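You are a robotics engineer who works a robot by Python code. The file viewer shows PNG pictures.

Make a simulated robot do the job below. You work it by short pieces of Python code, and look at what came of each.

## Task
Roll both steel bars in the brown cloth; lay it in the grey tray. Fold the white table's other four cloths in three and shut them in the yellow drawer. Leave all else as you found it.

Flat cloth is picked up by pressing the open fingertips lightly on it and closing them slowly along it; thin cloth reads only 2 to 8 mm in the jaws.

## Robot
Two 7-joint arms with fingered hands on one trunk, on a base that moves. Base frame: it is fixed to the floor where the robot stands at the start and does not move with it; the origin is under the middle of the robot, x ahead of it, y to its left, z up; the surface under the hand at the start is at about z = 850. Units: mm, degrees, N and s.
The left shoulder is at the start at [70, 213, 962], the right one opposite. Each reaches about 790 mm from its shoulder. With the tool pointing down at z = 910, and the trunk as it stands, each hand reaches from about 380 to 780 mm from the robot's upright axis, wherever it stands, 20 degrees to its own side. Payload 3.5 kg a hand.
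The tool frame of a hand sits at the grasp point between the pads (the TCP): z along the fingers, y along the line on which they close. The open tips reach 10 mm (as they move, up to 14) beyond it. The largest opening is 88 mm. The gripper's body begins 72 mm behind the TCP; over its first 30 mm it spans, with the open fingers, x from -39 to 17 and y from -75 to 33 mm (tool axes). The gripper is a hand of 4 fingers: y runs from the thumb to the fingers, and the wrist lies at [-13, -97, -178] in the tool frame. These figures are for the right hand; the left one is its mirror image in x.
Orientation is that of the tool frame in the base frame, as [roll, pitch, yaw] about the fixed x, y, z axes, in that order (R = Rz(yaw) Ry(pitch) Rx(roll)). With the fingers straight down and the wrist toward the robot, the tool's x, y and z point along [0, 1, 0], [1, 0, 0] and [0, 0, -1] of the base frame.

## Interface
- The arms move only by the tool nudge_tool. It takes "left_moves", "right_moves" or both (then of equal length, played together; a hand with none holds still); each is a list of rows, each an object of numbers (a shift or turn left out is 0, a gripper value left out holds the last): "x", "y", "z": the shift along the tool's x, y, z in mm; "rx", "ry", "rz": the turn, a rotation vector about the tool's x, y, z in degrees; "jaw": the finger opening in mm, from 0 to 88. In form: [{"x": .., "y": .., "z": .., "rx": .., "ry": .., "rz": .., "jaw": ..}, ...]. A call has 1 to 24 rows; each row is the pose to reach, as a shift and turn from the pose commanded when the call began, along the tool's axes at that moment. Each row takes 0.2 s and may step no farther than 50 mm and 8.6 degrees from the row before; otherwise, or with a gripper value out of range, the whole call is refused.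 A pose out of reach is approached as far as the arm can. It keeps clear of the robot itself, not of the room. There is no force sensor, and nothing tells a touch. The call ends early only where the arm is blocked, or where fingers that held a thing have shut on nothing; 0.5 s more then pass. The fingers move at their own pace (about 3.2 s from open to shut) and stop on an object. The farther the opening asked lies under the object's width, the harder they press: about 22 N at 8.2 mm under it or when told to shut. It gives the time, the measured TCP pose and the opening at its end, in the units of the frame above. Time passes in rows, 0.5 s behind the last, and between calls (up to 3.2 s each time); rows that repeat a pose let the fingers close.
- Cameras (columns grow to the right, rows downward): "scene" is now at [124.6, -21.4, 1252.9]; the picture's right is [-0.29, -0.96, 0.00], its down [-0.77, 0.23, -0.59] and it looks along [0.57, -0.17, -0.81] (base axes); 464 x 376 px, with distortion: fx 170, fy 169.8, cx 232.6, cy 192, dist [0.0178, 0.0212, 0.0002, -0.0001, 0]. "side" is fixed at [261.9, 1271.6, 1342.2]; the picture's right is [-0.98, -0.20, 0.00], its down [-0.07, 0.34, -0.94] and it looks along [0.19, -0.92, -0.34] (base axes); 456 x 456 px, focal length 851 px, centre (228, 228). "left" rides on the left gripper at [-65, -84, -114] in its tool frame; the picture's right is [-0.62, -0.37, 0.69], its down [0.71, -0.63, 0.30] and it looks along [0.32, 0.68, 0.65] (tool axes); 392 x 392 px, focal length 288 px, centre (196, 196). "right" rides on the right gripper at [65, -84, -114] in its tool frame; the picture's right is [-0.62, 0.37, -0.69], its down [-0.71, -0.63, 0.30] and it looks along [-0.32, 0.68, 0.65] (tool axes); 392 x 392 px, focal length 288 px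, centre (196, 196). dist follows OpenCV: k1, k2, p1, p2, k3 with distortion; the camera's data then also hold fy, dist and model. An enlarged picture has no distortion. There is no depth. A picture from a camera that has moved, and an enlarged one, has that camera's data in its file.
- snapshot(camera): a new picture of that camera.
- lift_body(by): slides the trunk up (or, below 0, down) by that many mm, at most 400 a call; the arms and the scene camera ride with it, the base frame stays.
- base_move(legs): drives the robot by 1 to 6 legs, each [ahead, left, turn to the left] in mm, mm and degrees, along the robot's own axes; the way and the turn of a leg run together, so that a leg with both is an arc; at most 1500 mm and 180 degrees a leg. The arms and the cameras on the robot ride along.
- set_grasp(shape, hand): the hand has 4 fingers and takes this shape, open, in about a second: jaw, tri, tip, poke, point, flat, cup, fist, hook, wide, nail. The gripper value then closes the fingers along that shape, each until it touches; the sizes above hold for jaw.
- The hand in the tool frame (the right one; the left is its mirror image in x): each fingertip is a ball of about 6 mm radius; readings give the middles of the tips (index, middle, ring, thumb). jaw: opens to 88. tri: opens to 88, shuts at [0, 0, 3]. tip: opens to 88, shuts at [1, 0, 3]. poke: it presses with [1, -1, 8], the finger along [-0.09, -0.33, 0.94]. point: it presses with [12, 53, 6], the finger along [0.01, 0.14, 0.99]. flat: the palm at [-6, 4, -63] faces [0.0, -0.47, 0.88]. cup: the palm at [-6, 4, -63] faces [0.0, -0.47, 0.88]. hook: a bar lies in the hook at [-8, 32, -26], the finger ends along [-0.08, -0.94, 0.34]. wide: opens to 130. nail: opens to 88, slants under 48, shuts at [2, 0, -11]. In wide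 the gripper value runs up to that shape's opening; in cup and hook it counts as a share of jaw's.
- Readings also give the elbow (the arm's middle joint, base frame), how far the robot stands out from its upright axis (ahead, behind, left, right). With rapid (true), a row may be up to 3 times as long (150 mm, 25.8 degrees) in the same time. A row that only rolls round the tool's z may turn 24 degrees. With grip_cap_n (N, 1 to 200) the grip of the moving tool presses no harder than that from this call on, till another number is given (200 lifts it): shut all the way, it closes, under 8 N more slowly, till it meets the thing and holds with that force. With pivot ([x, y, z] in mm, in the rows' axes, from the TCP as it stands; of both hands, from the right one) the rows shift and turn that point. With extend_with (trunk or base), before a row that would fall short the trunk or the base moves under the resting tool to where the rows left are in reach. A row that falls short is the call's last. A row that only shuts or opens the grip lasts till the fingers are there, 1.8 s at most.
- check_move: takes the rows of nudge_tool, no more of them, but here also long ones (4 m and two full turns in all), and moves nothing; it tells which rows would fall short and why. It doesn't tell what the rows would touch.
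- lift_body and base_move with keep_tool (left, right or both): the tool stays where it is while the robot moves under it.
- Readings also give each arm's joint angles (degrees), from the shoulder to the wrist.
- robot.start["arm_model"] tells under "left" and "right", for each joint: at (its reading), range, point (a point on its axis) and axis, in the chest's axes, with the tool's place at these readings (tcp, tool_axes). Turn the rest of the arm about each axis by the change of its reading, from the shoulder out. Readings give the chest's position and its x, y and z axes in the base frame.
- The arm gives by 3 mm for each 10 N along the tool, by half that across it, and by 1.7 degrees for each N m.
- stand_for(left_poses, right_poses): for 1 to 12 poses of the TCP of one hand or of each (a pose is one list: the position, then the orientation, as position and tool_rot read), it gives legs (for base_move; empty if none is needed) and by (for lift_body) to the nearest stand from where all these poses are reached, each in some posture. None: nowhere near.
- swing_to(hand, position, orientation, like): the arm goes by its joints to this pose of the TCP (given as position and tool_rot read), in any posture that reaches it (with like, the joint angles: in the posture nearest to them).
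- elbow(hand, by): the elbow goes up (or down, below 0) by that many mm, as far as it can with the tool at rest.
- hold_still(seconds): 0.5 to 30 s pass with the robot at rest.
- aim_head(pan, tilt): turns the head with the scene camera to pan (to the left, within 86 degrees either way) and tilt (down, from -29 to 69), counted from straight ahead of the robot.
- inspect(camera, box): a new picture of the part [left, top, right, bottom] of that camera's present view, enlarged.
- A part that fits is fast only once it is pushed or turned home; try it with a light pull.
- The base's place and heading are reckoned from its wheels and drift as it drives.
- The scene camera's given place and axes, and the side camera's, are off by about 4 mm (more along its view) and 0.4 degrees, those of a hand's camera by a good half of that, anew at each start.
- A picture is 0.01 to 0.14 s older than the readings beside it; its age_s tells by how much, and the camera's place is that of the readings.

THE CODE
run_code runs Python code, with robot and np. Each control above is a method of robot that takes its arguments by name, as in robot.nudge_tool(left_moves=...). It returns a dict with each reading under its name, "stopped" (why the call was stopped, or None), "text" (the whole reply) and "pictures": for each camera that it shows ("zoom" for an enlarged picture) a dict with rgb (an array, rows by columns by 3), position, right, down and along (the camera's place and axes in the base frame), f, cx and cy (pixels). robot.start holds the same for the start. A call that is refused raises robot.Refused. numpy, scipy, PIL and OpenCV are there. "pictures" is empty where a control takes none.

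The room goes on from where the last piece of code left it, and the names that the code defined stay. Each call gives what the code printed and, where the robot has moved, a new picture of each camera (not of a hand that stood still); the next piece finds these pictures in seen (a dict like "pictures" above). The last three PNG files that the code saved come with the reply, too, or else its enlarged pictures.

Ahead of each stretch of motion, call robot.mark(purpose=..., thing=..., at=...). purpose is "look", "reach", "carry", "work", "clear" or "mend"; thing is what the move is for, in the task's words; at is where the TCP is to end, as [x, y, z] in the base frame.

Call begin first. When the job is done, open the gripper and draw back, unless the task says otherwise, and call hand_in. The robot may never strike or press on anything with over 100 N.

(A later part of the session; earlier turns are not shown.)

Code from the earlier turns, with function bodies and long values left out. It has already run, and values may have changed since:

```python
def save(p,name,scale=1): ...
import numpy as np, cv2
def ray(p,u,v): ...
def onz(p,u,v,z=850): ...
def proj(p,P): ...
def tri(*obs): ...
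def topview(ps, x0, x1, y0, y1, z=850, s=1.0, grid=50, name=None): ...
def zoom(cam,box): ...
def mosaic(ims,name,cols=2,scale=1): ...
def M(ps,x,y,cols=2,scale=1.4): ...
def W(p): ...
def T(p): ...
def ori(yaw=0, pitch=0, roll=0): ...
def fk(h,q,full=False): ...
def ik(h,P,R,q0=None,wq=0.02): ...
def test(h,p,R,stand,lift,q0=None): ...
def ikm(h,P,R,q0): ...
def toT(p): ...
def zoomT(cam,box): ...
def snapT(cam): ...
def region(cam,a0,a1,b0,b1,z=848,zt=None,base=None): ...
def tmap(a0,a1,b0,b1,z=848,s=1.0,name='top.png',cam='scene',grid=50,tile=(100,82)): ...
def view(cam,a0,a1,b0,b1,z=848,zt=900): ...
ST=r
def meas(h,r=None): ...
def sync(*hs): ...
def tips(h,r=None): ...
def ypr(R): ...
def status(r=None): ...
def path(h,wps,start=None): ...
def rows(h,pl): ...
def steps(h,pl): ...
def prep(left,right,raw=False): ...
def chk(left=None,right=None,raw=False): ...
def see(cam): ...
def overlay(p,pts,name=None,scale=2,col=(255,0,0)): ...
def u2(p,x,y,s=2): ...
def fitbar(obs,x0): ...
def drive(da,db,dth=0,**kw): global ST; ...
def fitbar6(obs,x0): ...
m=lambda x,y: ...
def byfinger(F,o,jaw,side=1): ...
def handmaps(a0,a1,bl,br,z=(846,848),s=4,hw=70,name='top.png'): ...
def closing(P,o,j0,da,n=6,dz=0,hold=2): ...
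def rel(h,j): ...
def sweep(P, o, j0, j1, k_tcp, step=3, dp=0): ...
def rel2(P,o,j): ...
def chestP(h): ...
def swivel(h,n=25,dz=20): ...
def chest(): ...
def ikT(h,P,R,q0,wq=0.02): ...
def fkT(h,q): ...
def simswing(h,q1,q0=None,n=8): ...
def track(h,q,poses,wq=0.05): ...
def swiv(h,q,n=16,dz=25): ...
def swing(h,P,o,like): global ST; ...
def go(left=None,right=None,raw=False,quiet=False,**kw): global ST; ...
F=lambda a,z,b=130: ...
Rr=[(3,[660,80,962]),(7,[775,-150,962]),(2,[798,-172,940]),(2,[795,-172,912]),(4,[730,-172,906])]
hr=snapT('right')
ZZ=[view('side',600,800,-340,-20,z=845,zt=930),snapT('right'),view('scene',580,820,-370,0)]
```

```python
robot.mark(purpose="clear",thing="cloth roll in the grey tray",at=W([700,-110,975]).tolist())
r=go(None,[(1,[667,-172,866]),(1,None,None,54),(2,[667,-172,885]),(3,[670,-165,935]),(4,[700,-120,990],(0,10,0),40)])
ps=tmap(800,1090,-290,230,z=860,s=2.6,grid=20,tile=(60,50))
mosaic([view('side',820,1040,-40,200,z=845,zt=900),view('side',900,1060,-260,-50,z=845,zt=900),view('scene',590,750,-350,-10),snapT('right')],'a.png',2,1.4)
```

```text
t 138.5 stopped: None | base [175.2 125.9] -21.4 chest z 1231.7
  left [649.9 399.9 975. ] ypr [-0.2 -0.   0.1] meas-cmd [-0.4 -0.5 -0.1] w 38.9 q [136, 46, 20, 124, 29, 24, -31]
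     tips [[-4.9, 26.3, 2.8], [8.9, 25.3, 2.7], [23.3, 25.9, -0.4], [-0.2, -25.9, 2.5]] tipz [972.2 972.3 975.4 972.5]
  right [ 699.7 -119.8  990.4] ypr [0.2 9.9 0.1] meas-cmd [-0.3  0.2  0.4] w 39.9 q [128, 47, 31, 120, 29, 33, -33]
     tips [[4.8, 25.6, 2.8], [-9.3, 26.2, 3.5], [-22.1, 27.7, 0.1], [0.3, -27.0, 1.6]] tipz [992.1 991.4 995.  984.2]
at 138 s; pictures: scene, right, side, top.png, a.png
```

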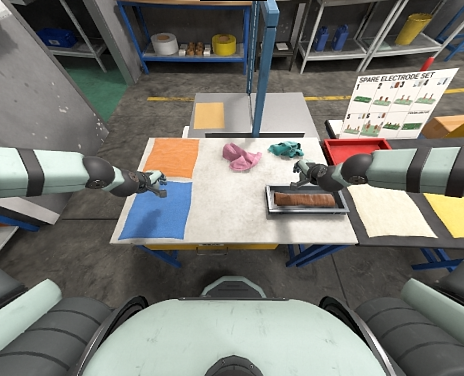

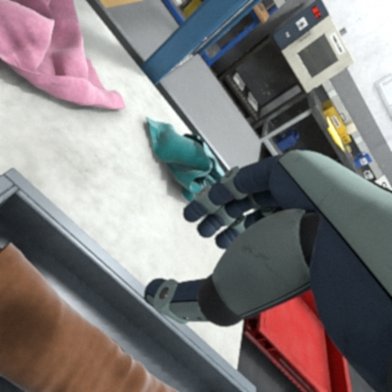

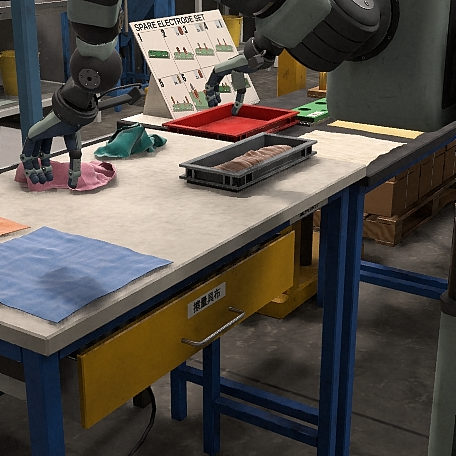

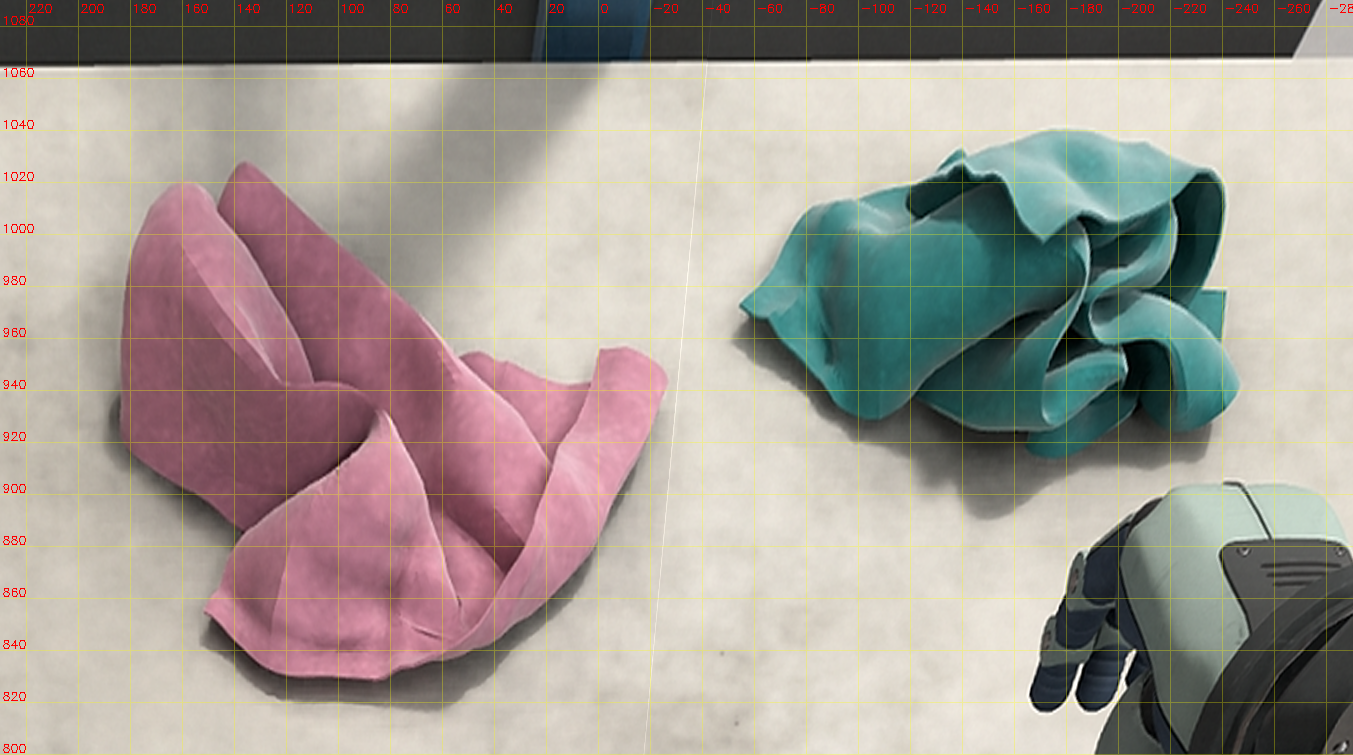

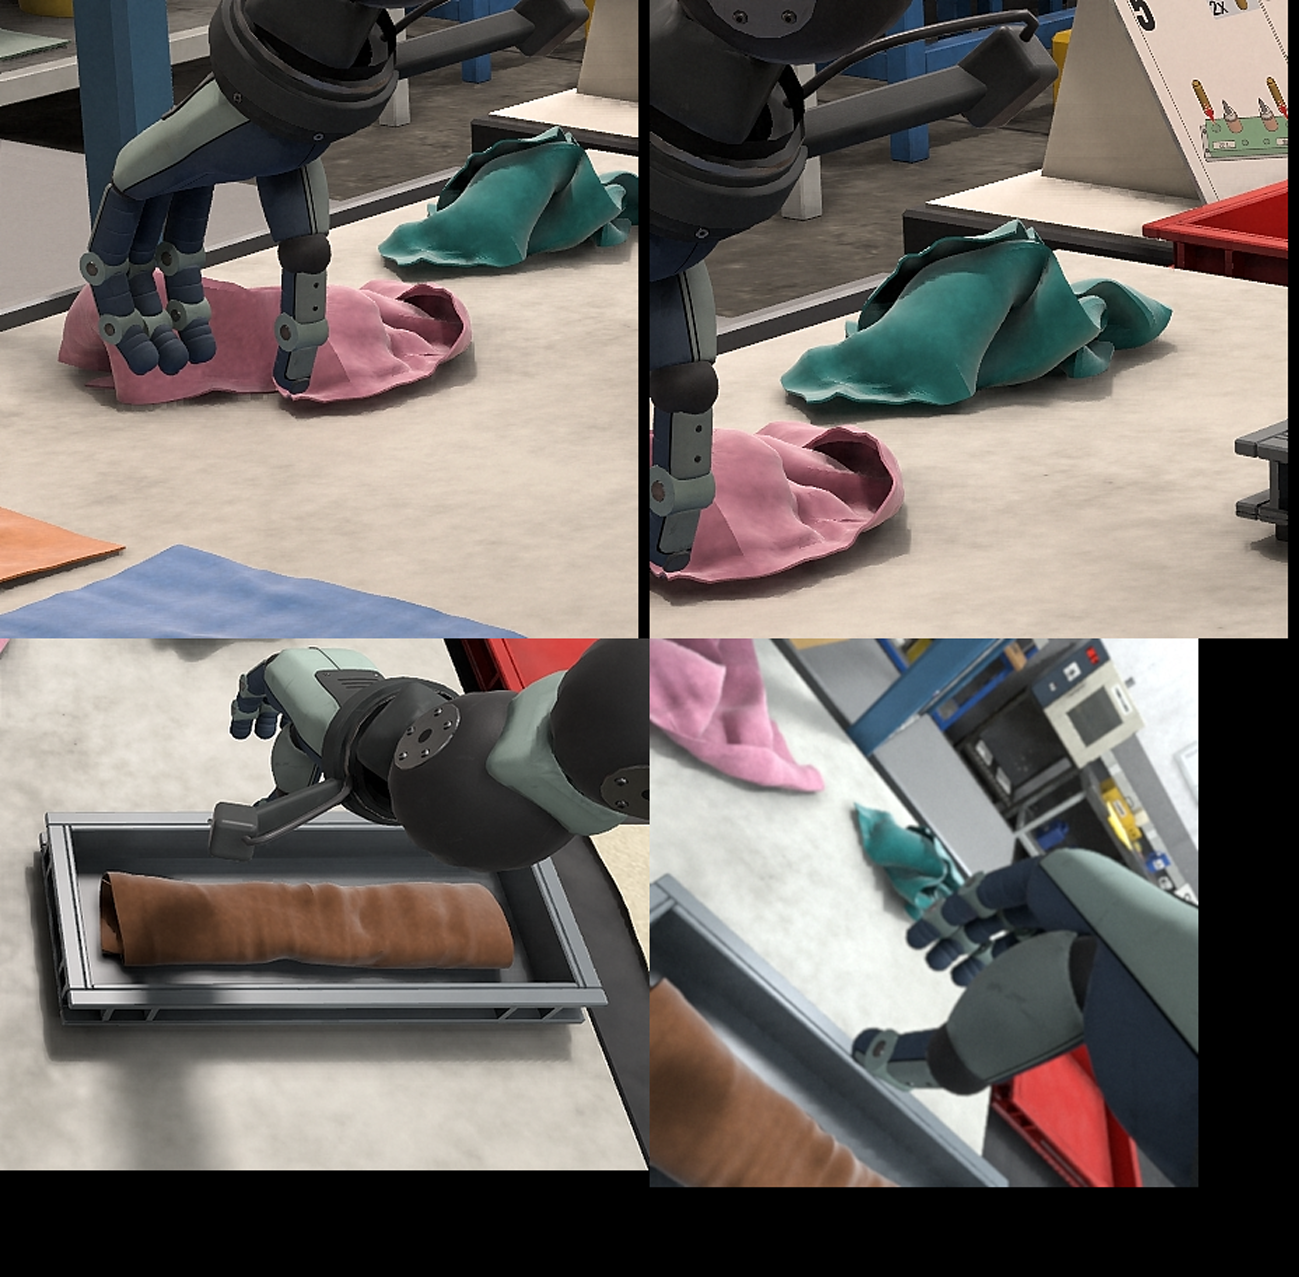

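```python
robot.mark(purpose="reach",thing="pink cloth",at=W([810,-170,990]).tolist())
r=drive(112,-55,0)
PK=[view('scene',830,1000,-40,70,z=850,zt=890),view('scene',820,930,90,200,z=850,zt=890),view('side',880,980,-30,60,z=845,zt=895),view('side',830,920,100,190,z=845,zt=895)]
mosaic(PK,'a.png',2,1.4)
ps=tmap(800,1090,-290,230,z=860,s=2.6,grid=20,tile=(60,50))
mosaic([snapT('left'),snapT('right')],'b.png',2,1.6)
```

```text
t 140.4 stopped: None | base [284.6  75. ] -21.2 chest z 1231.8
  left [761.5 344.1 975.1] ypr [-0.2 -0.   0.1] meas-cmd [0. 0. 0.] w 38.9 q [136, 46, 20, 124, 29, 24, -31]
     tips [[-4.9, 26.3, 2.8], [8.9, 25.3, 2.7], [23.3, 25.9, -0.4], [-0.2, -25.9, 2.5]] tipz [972.3 972.4 975.5 972.6]
  right [ 811.8 -174.9  990.5] ypr [0.2 9.9 0.2] meas-cmd [0. 0. 0.] w 40.7 q [128, 47, 31, 120, 29, 33, -33]
     tips [[4.8, 25.6, 2.8], [-9.3, 26.2, 3.5], [-22.1, 27.7, 0.1], [0.3, -27.0, 1.6]] tipz [992.2 991.5 995.1 984.3]
at 140 s; pictures: scene, right, left, side, a.png, top.png, b.png
```

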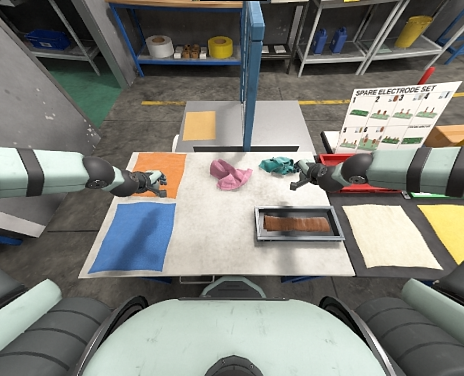

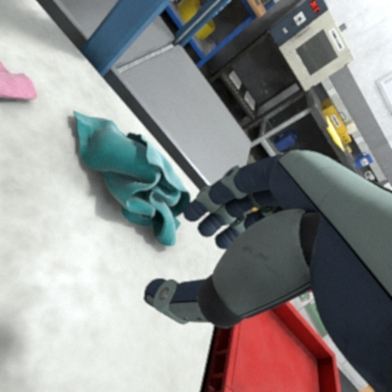

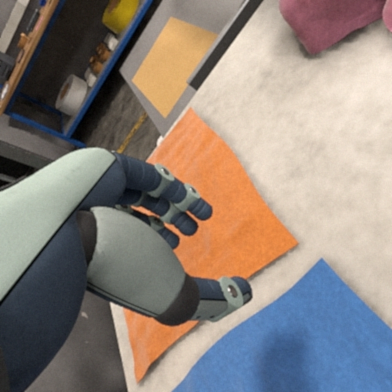

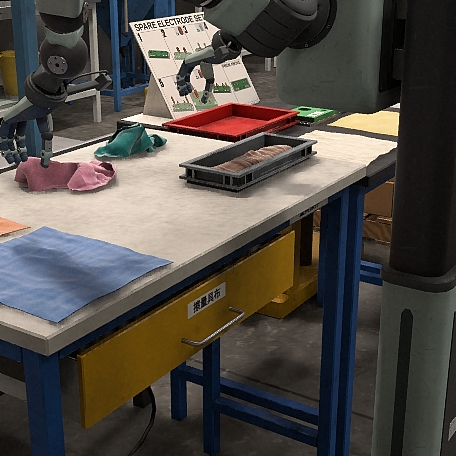

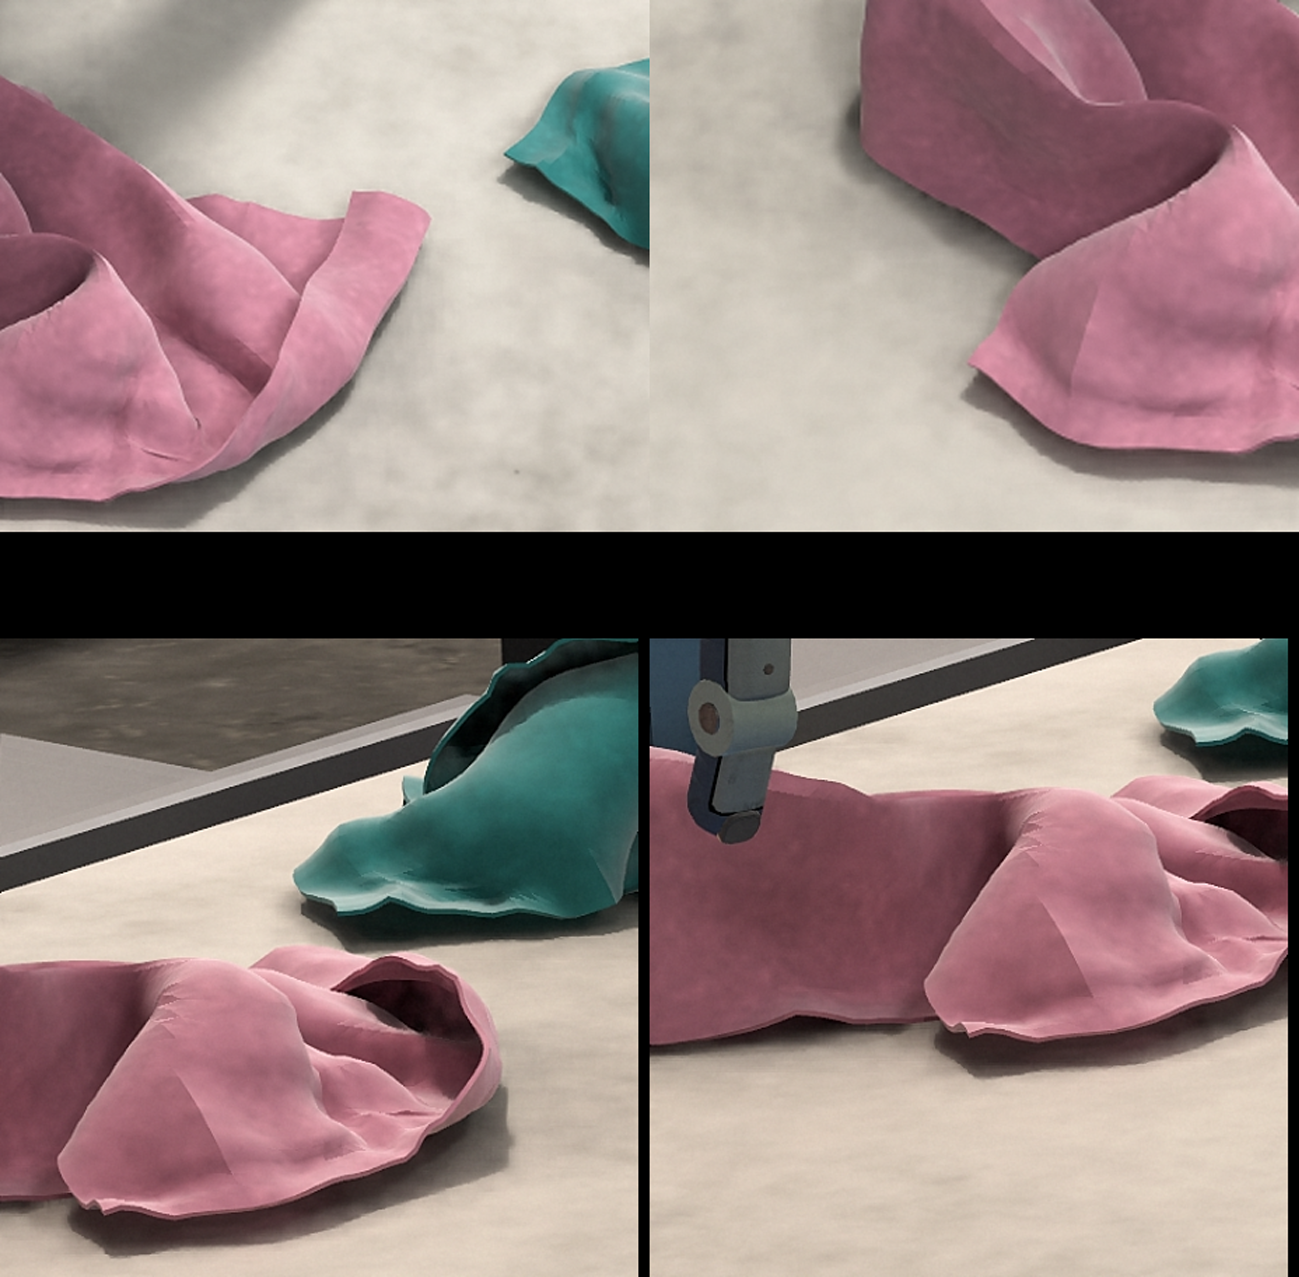

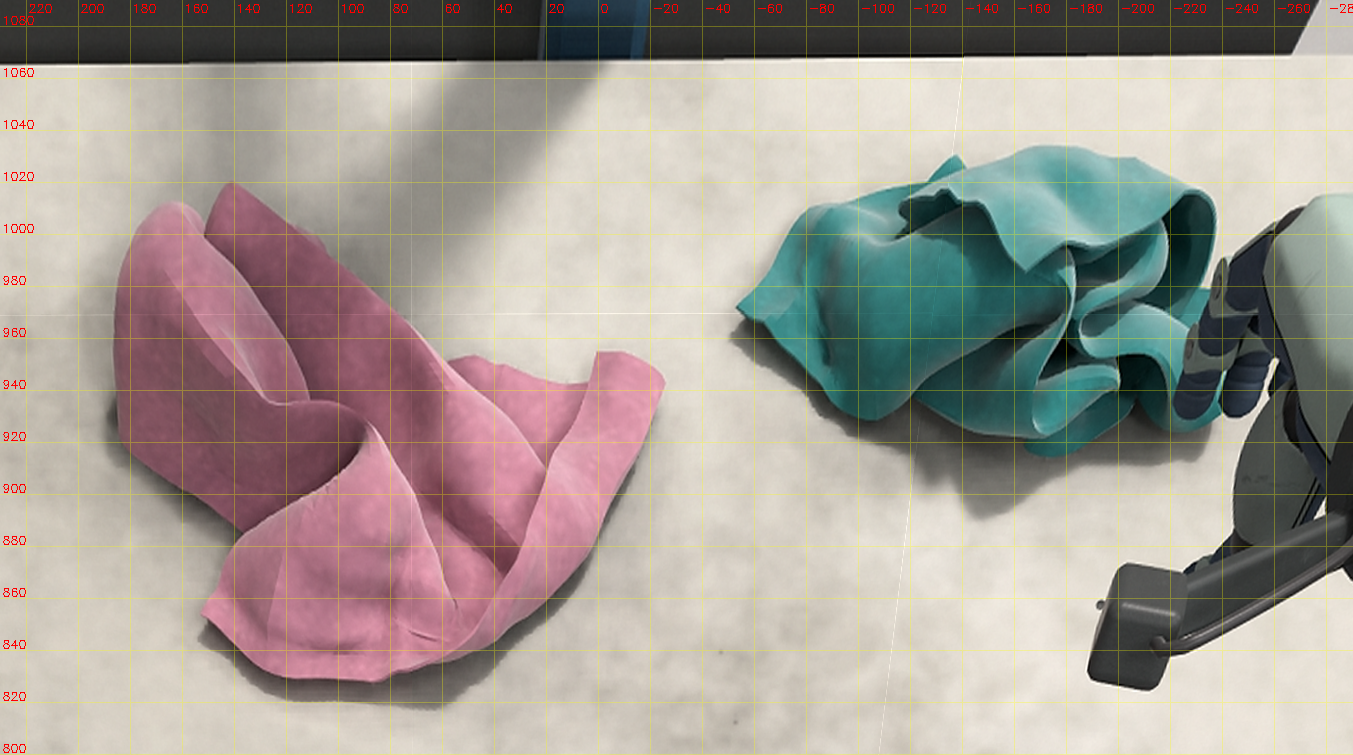

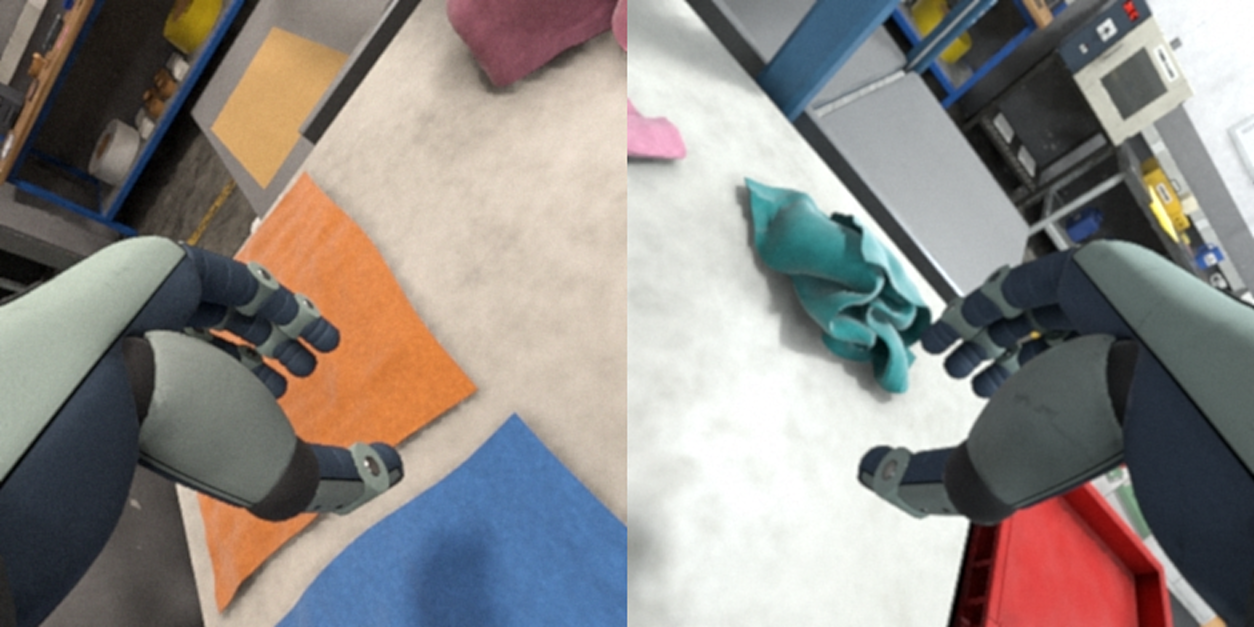

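```python
def bythumb(Tp,o,jaw): return byfinger(Tp,o,jaw,side=-1)
def predict(h,wps):
    q=np.array(ST[h+'_joint angles'],float); pl=path(h,wps); out=[]
    for P,R,j in pl[::2]+[pl[-1]]:
        q,e=ikT(h,P,R,q,0.05); out.append((q,e))
    print(h,'end q',out[-1][0].round(),'maxerr',round(max(e for _,e in out),1),'max q6',round(max(q[5] for q,_ in out)))
o=(-37,25,0); j=36
L=[(5,[815,220,935],(-22,15,0),j),(4,bythumb([836,151,872],o,j),o)]
predict('left',L); c=chk(L)
robot.mark(purpose="reach",thing="pink cloth corner",at=W(bythumb([836,151,872],o,j)).tolist())
r=go(L)
hl=snapT('left')
mosaic([view('side',820,920,100,190,z=845,zt=895),zoomT('left',[120,120,340,340]),view('scene',800,930,90,200,z=850,zt=890)],'a.png',2,1.4)
im=topview(hl,800,920,80,200,z=857,s=6,grid=20)
for t in tips('left'): cv2.circle(im,(int((200-t[1])*6),int((920-t[0])*6)),36,(0,255,0),1)
save(im,'top.png')
```

```text
left end q [ 96.  24.  29.  94. -27.  26. -73.] maxerr 0.0 max q6 34
left rows 9 max step [29.7  5.3]
every row is in reach
left fingertips at the last pose, as now bent (base frame): [[853.0, -207.0, 894.0], [865.0, -200.0, 894.0], [876.0, -192.0, 896.0], [832.0, -165.0, 871.0]]
t 143.3 stopped: None | base [284.6  75. ] -21.2 chest z 1232.3
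  left [853.2 139.4 885.3] ypr [-36.8  24.9  -0.3] meas-cmd [0.9 0.8 0.4] w 35.9 q [95, 26, 30, 94, -26, 25, -74]
     tips [[-4.7, 24.3, 3.1], [9.3, 24.0, 2.9], [22.6, 24.4, 0.1], [0.0, -23.6, 3.4]] tipz [892.7 892.7 895.4 872.3]
  right [ 811.5 -175.4  990.6] ypr [0.2 9.9 0.2] meas-cmd [-0.4 -0.5  0.1] w 40.7 q [128, 47, 31, 120, 29, 33, -33]
     tips [[4.8, 25.6, 2.8], [-9.3, 26.2, 3.5], [-22.1, 27.7, 0.1], [0.3, -27.0, 1.6]] tipz [992.3 991.6 995.2 984.4]
at 143 s; pictures: scene, left, side, a.png, top.png
```

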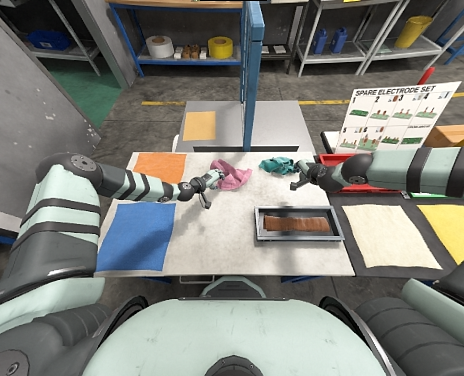

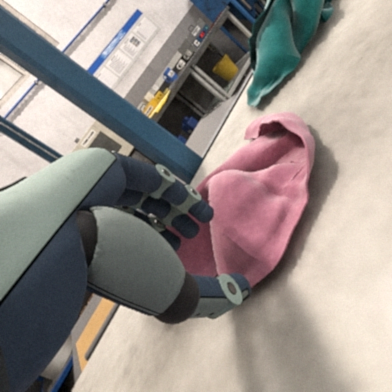

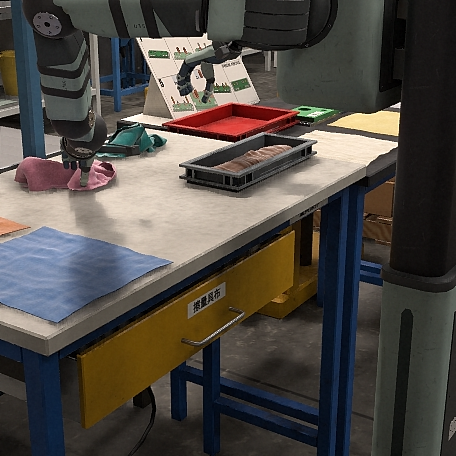

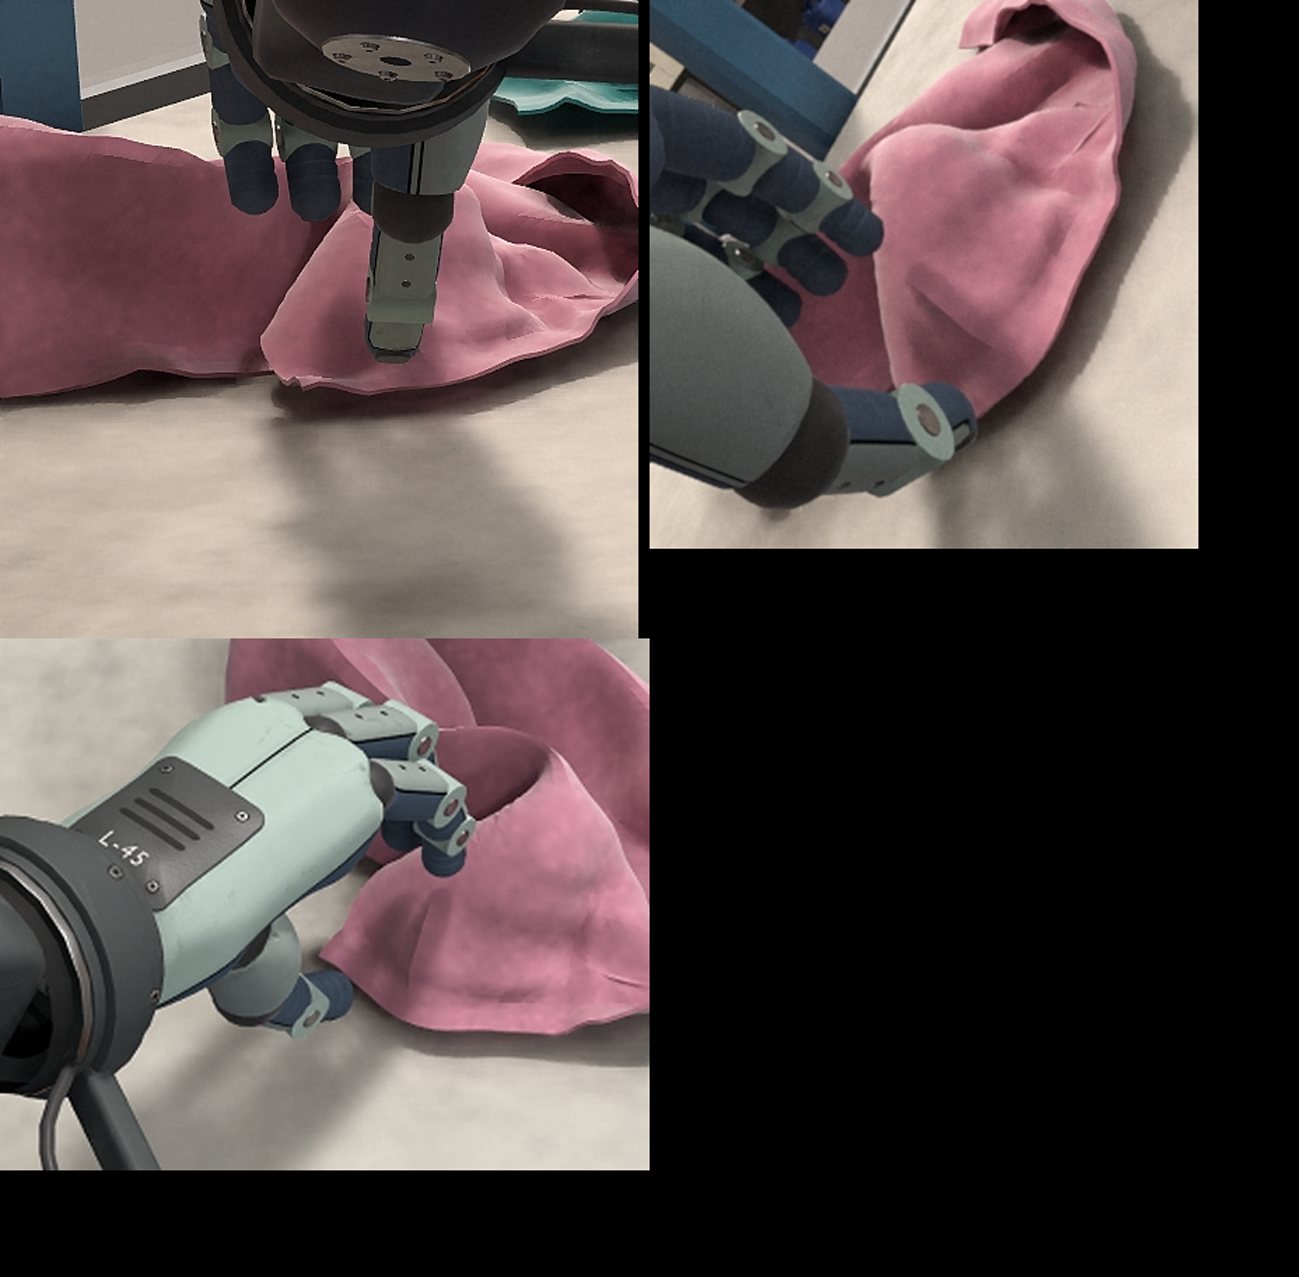

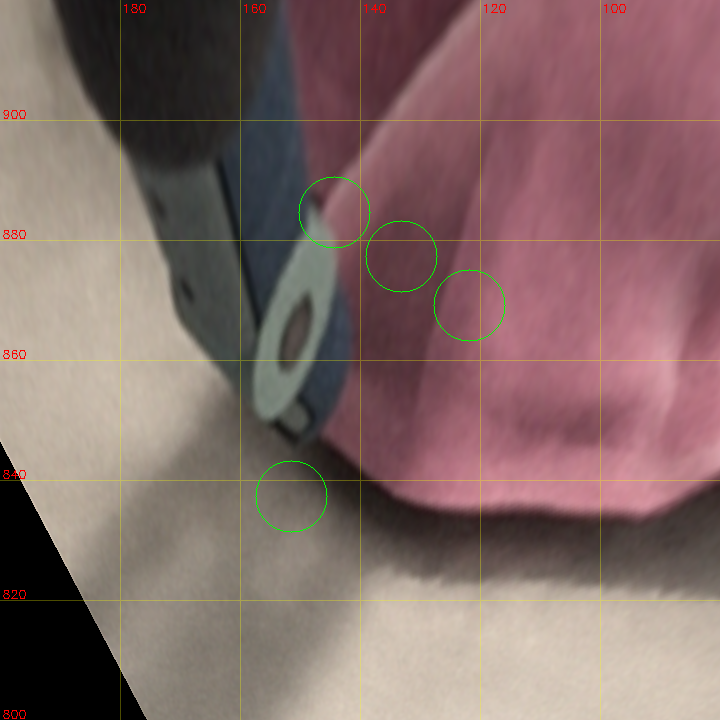

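```python
o=(-37,25,0); j=36
L=[(2,bythumb([835,152,857.5],o,j)),(4,bythumb([855,138,857.3],o,j))]
r=go(L,quiet=True)
a1=[view('side',820,920,100,190,z=845,zt=895),zoomT('left',[120,120,340,340])]
L=[(1,bythumb([855,138,858],o,jj),o,jj) for jj in (31,26,21,16,11,6,0)]+[(2,None)]
r=go(L,grip_cap_n=12)
mosaic(a1+[view('side',820,920,100,190,z=845,zt=895),zoomT('left',[120,120,340,340])],'a.png',2,1.4)
```

```text
t 147.8 stopped: None | base [284.6  75. ] -21.2 chest z 1232.4
  left [858.6 135.8 863.8] ypr [-36.9  24.9  -0.3] meas-cmd [0.3 0.3 0.5] w 0.0 q [91, 23, 30, 90, -28, 25, -74]
     tips [[-6.9, 0.8, 2.8], [8.1, -0.9, 4.4], [23.1, -1.3, -0.6], [0.0, -1.1, 2.7]] tipz [861.6 859.4 863.7 860.9]
  right [ 811.4 -175.3  990.7] ypr [0.2 9.9 0.2] meas-cmd [-0.4 -0.4  0.2] w 40.7 q [128, 47, 31, 120, 29, 33, -33]
     tips [[4.8, 25.6, 2.8], [-9.3, 26.2, 3.5], [-22.1, 27.7, 0.1], [0.3, -27.0, 1.6]] tipz [992.4 991.7 995.3 984.5]
at 148 s; pictures: scene, left, side, a.png
```

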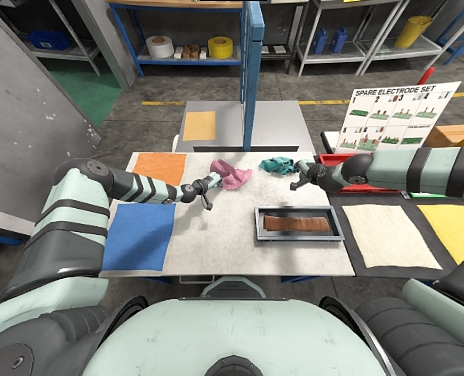

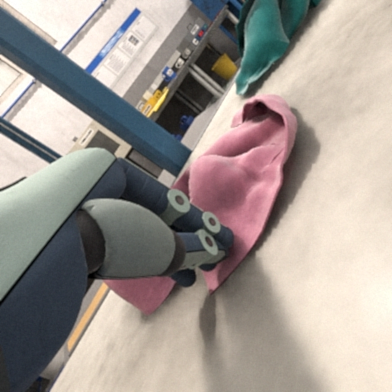

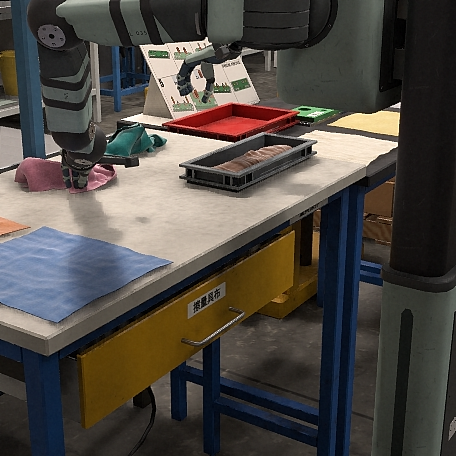

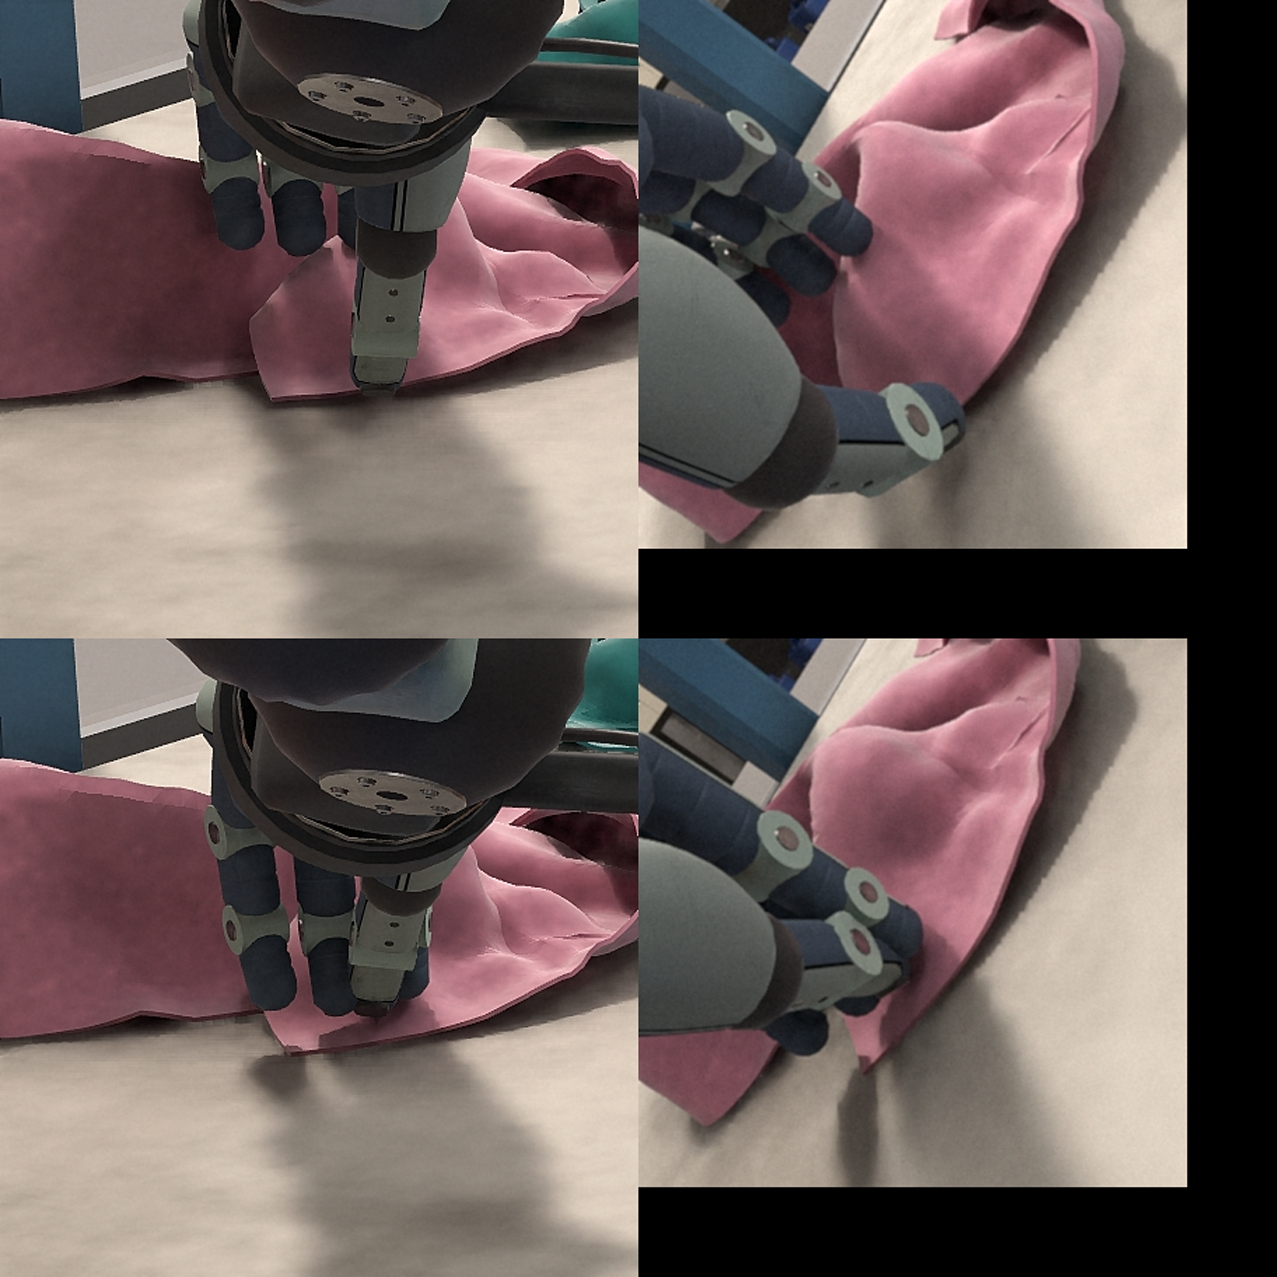

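```python
robot.mark(purpose="mend",thing="pink cloth corner",at=W([800,180,880]).tolist())
L=[(3,[858,135,858],(-37,5,0)),(5,[780,185,857],(-37,0,0)),(2,[780,185,878],None,54),(8,[795,176,878])]
r=go(L,grip_cap_n=200)
hl=snapT('left')
def hmap(h,a0,a1,b0,b1,z=852,s=5,name='top.png'):
    im=topview(snapT(h),a0,a1,b0,b1,z=z,s=s,grid=20)
    for t in tips(h): cv2.circle(im,(int((b1-t[1])*s),int((a1-t[0])*s)),int(6*s),(0,255,0),1)
    save(im,name)
hmap('left',720,880,90,250)
ps=tmap(720,1060,-60,280,z=856,s=2.6,grid=20,tile=(70,58),name='top2.png')
mosaic([view('side',740,900,100,240,z=845,zt=895),view('side',740,1040,-30,240,z=845,zt=895)],'a.png',2,1.4)
```

```text
t 152.3 stopped: None | base [284.6  75. ] -21.2 chest z 1232.7
  left [795.3 176.5 878.4] ypr [-36.8   0.2  -0. ] meas-cmd [0.3 0.5 0.4] w 54.6 q [108, 23, 29, 104, 5, 16, -56]
     tips [[-5.6, 32.4, 3.9], [8.5, 33.1, 2.8], [23.1, 32.8, 0.4], [-0.3, -33.5, 3.0]] tipz [874.6 875.7 878.1 875.3]
  right [ 811.4 -175.4  990.6] ypr [0.2 9.9 0.2] meas-cmd [-0.4 -0.5  0.1] w 40.7 q [128, 47, 31, 120, 29, 33, -33]
     tips [[4.8, 25.6, 2.8], [-9.3, 26.2, 3.5], [-22.1, 27.7, 0.1], [0.3, -27.0, 1.6]] tipz [992.3 991.6 995.2 984.4]
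at 152 s; pictures: scene, left, side, top.png, top2.png, a.png
```

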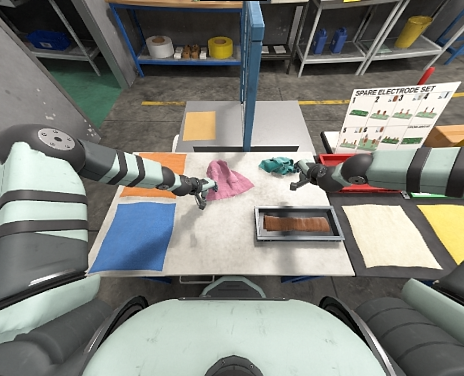

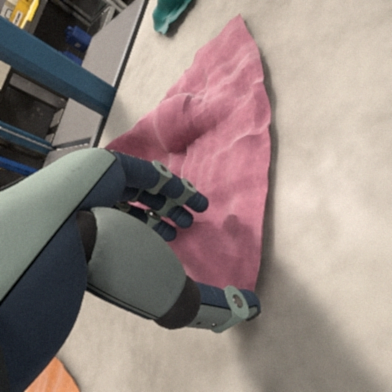

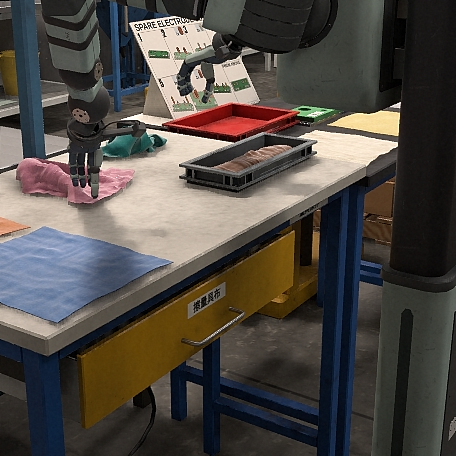

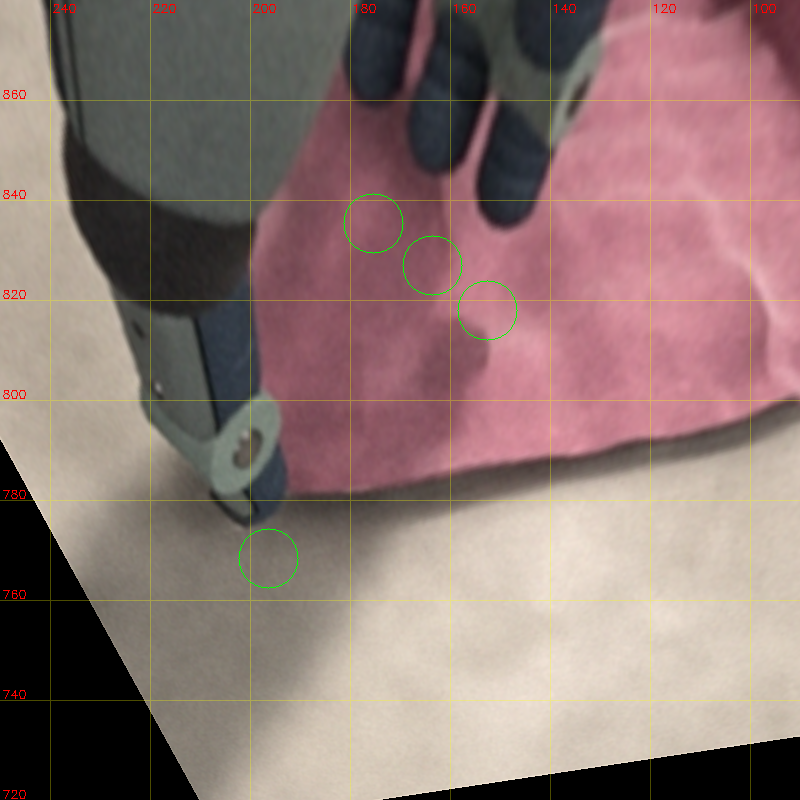

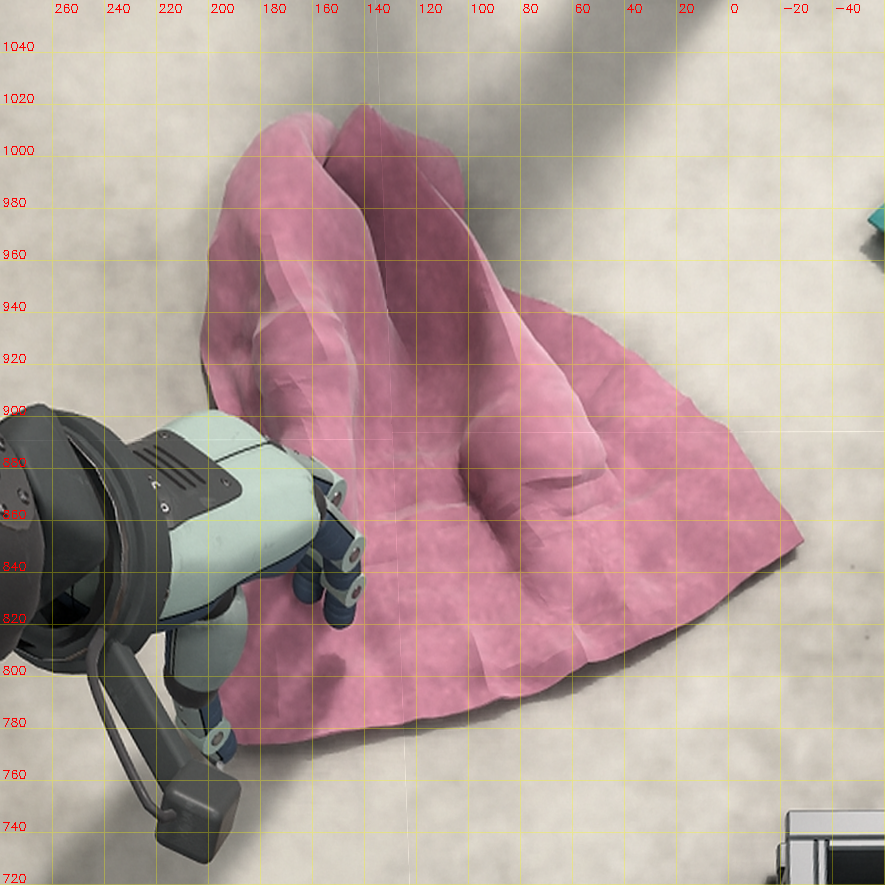

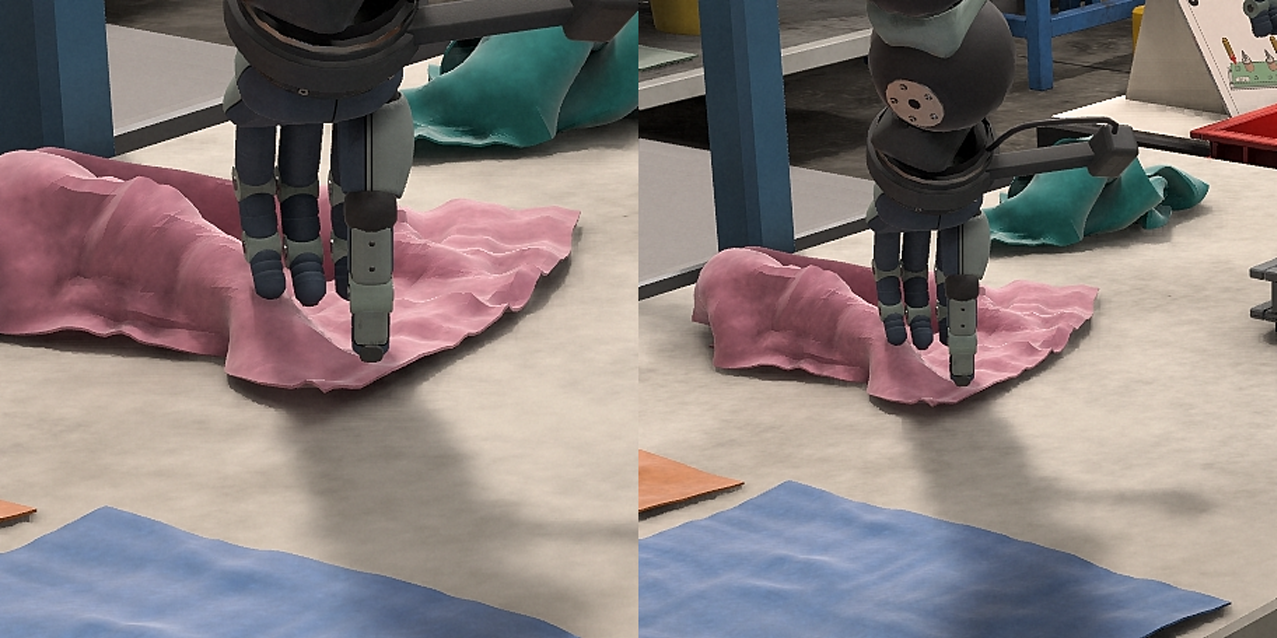

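```python
robot.mark(purpose="reach",thing="pink cloth corners",at=W([866,18,875]).tolist())
sync()
oL=(-20,0.5,0); oR=(31,0.5,0); j=54
L=[(6,bythumb([778,187,876],oL,j),oL,j),(3,None)]
Rr=[(6,[850,-15,915],(25,2,0),j),(3,bythumb([839,1,872],oR,j),oR)]
r=go(L,Rr)
hmap('left',740,880,110,250,name='top.png'); hmap('right',790,930,-60,80,name='top2.png')
```

```text
t 155.1 stopped: None | base [284.6  75. ] -21.2 chest z 1232.2
  left [809.  176.2 879.4] ypr [-20.4   0.5  -0. ] meas-cmd [0.1 0.5 0.1] w 54.6 q [107, 20, 35, 104, 18, 26, -37]
     tips [[-5.6, 32.4, 3.9], [8.5, 33.1, 2.8], [23.1, 32.8, 0.4], [-0.3, -33.5, 3.0]] tipz [875.8 876.9 879.3 876.1]
  right [868.3  18.  874.6] ypr [31.1  0.6  0.2] meas-cmd [ 1.   0.  -0.7] w 51.4 q [101, 14, 39, 83, 14, 10, -48]
     tips [[3.9, 33.1, 2.9], [-8.8, 32.6, 2.6], [-22.7, 32.5, 0.1], [-0.2, -32.8, 2.0]] tipz [872.1 872.3 874.8 872.3]
at 155 s; pictures: scene, right, left, side, top.png, top2.png
```

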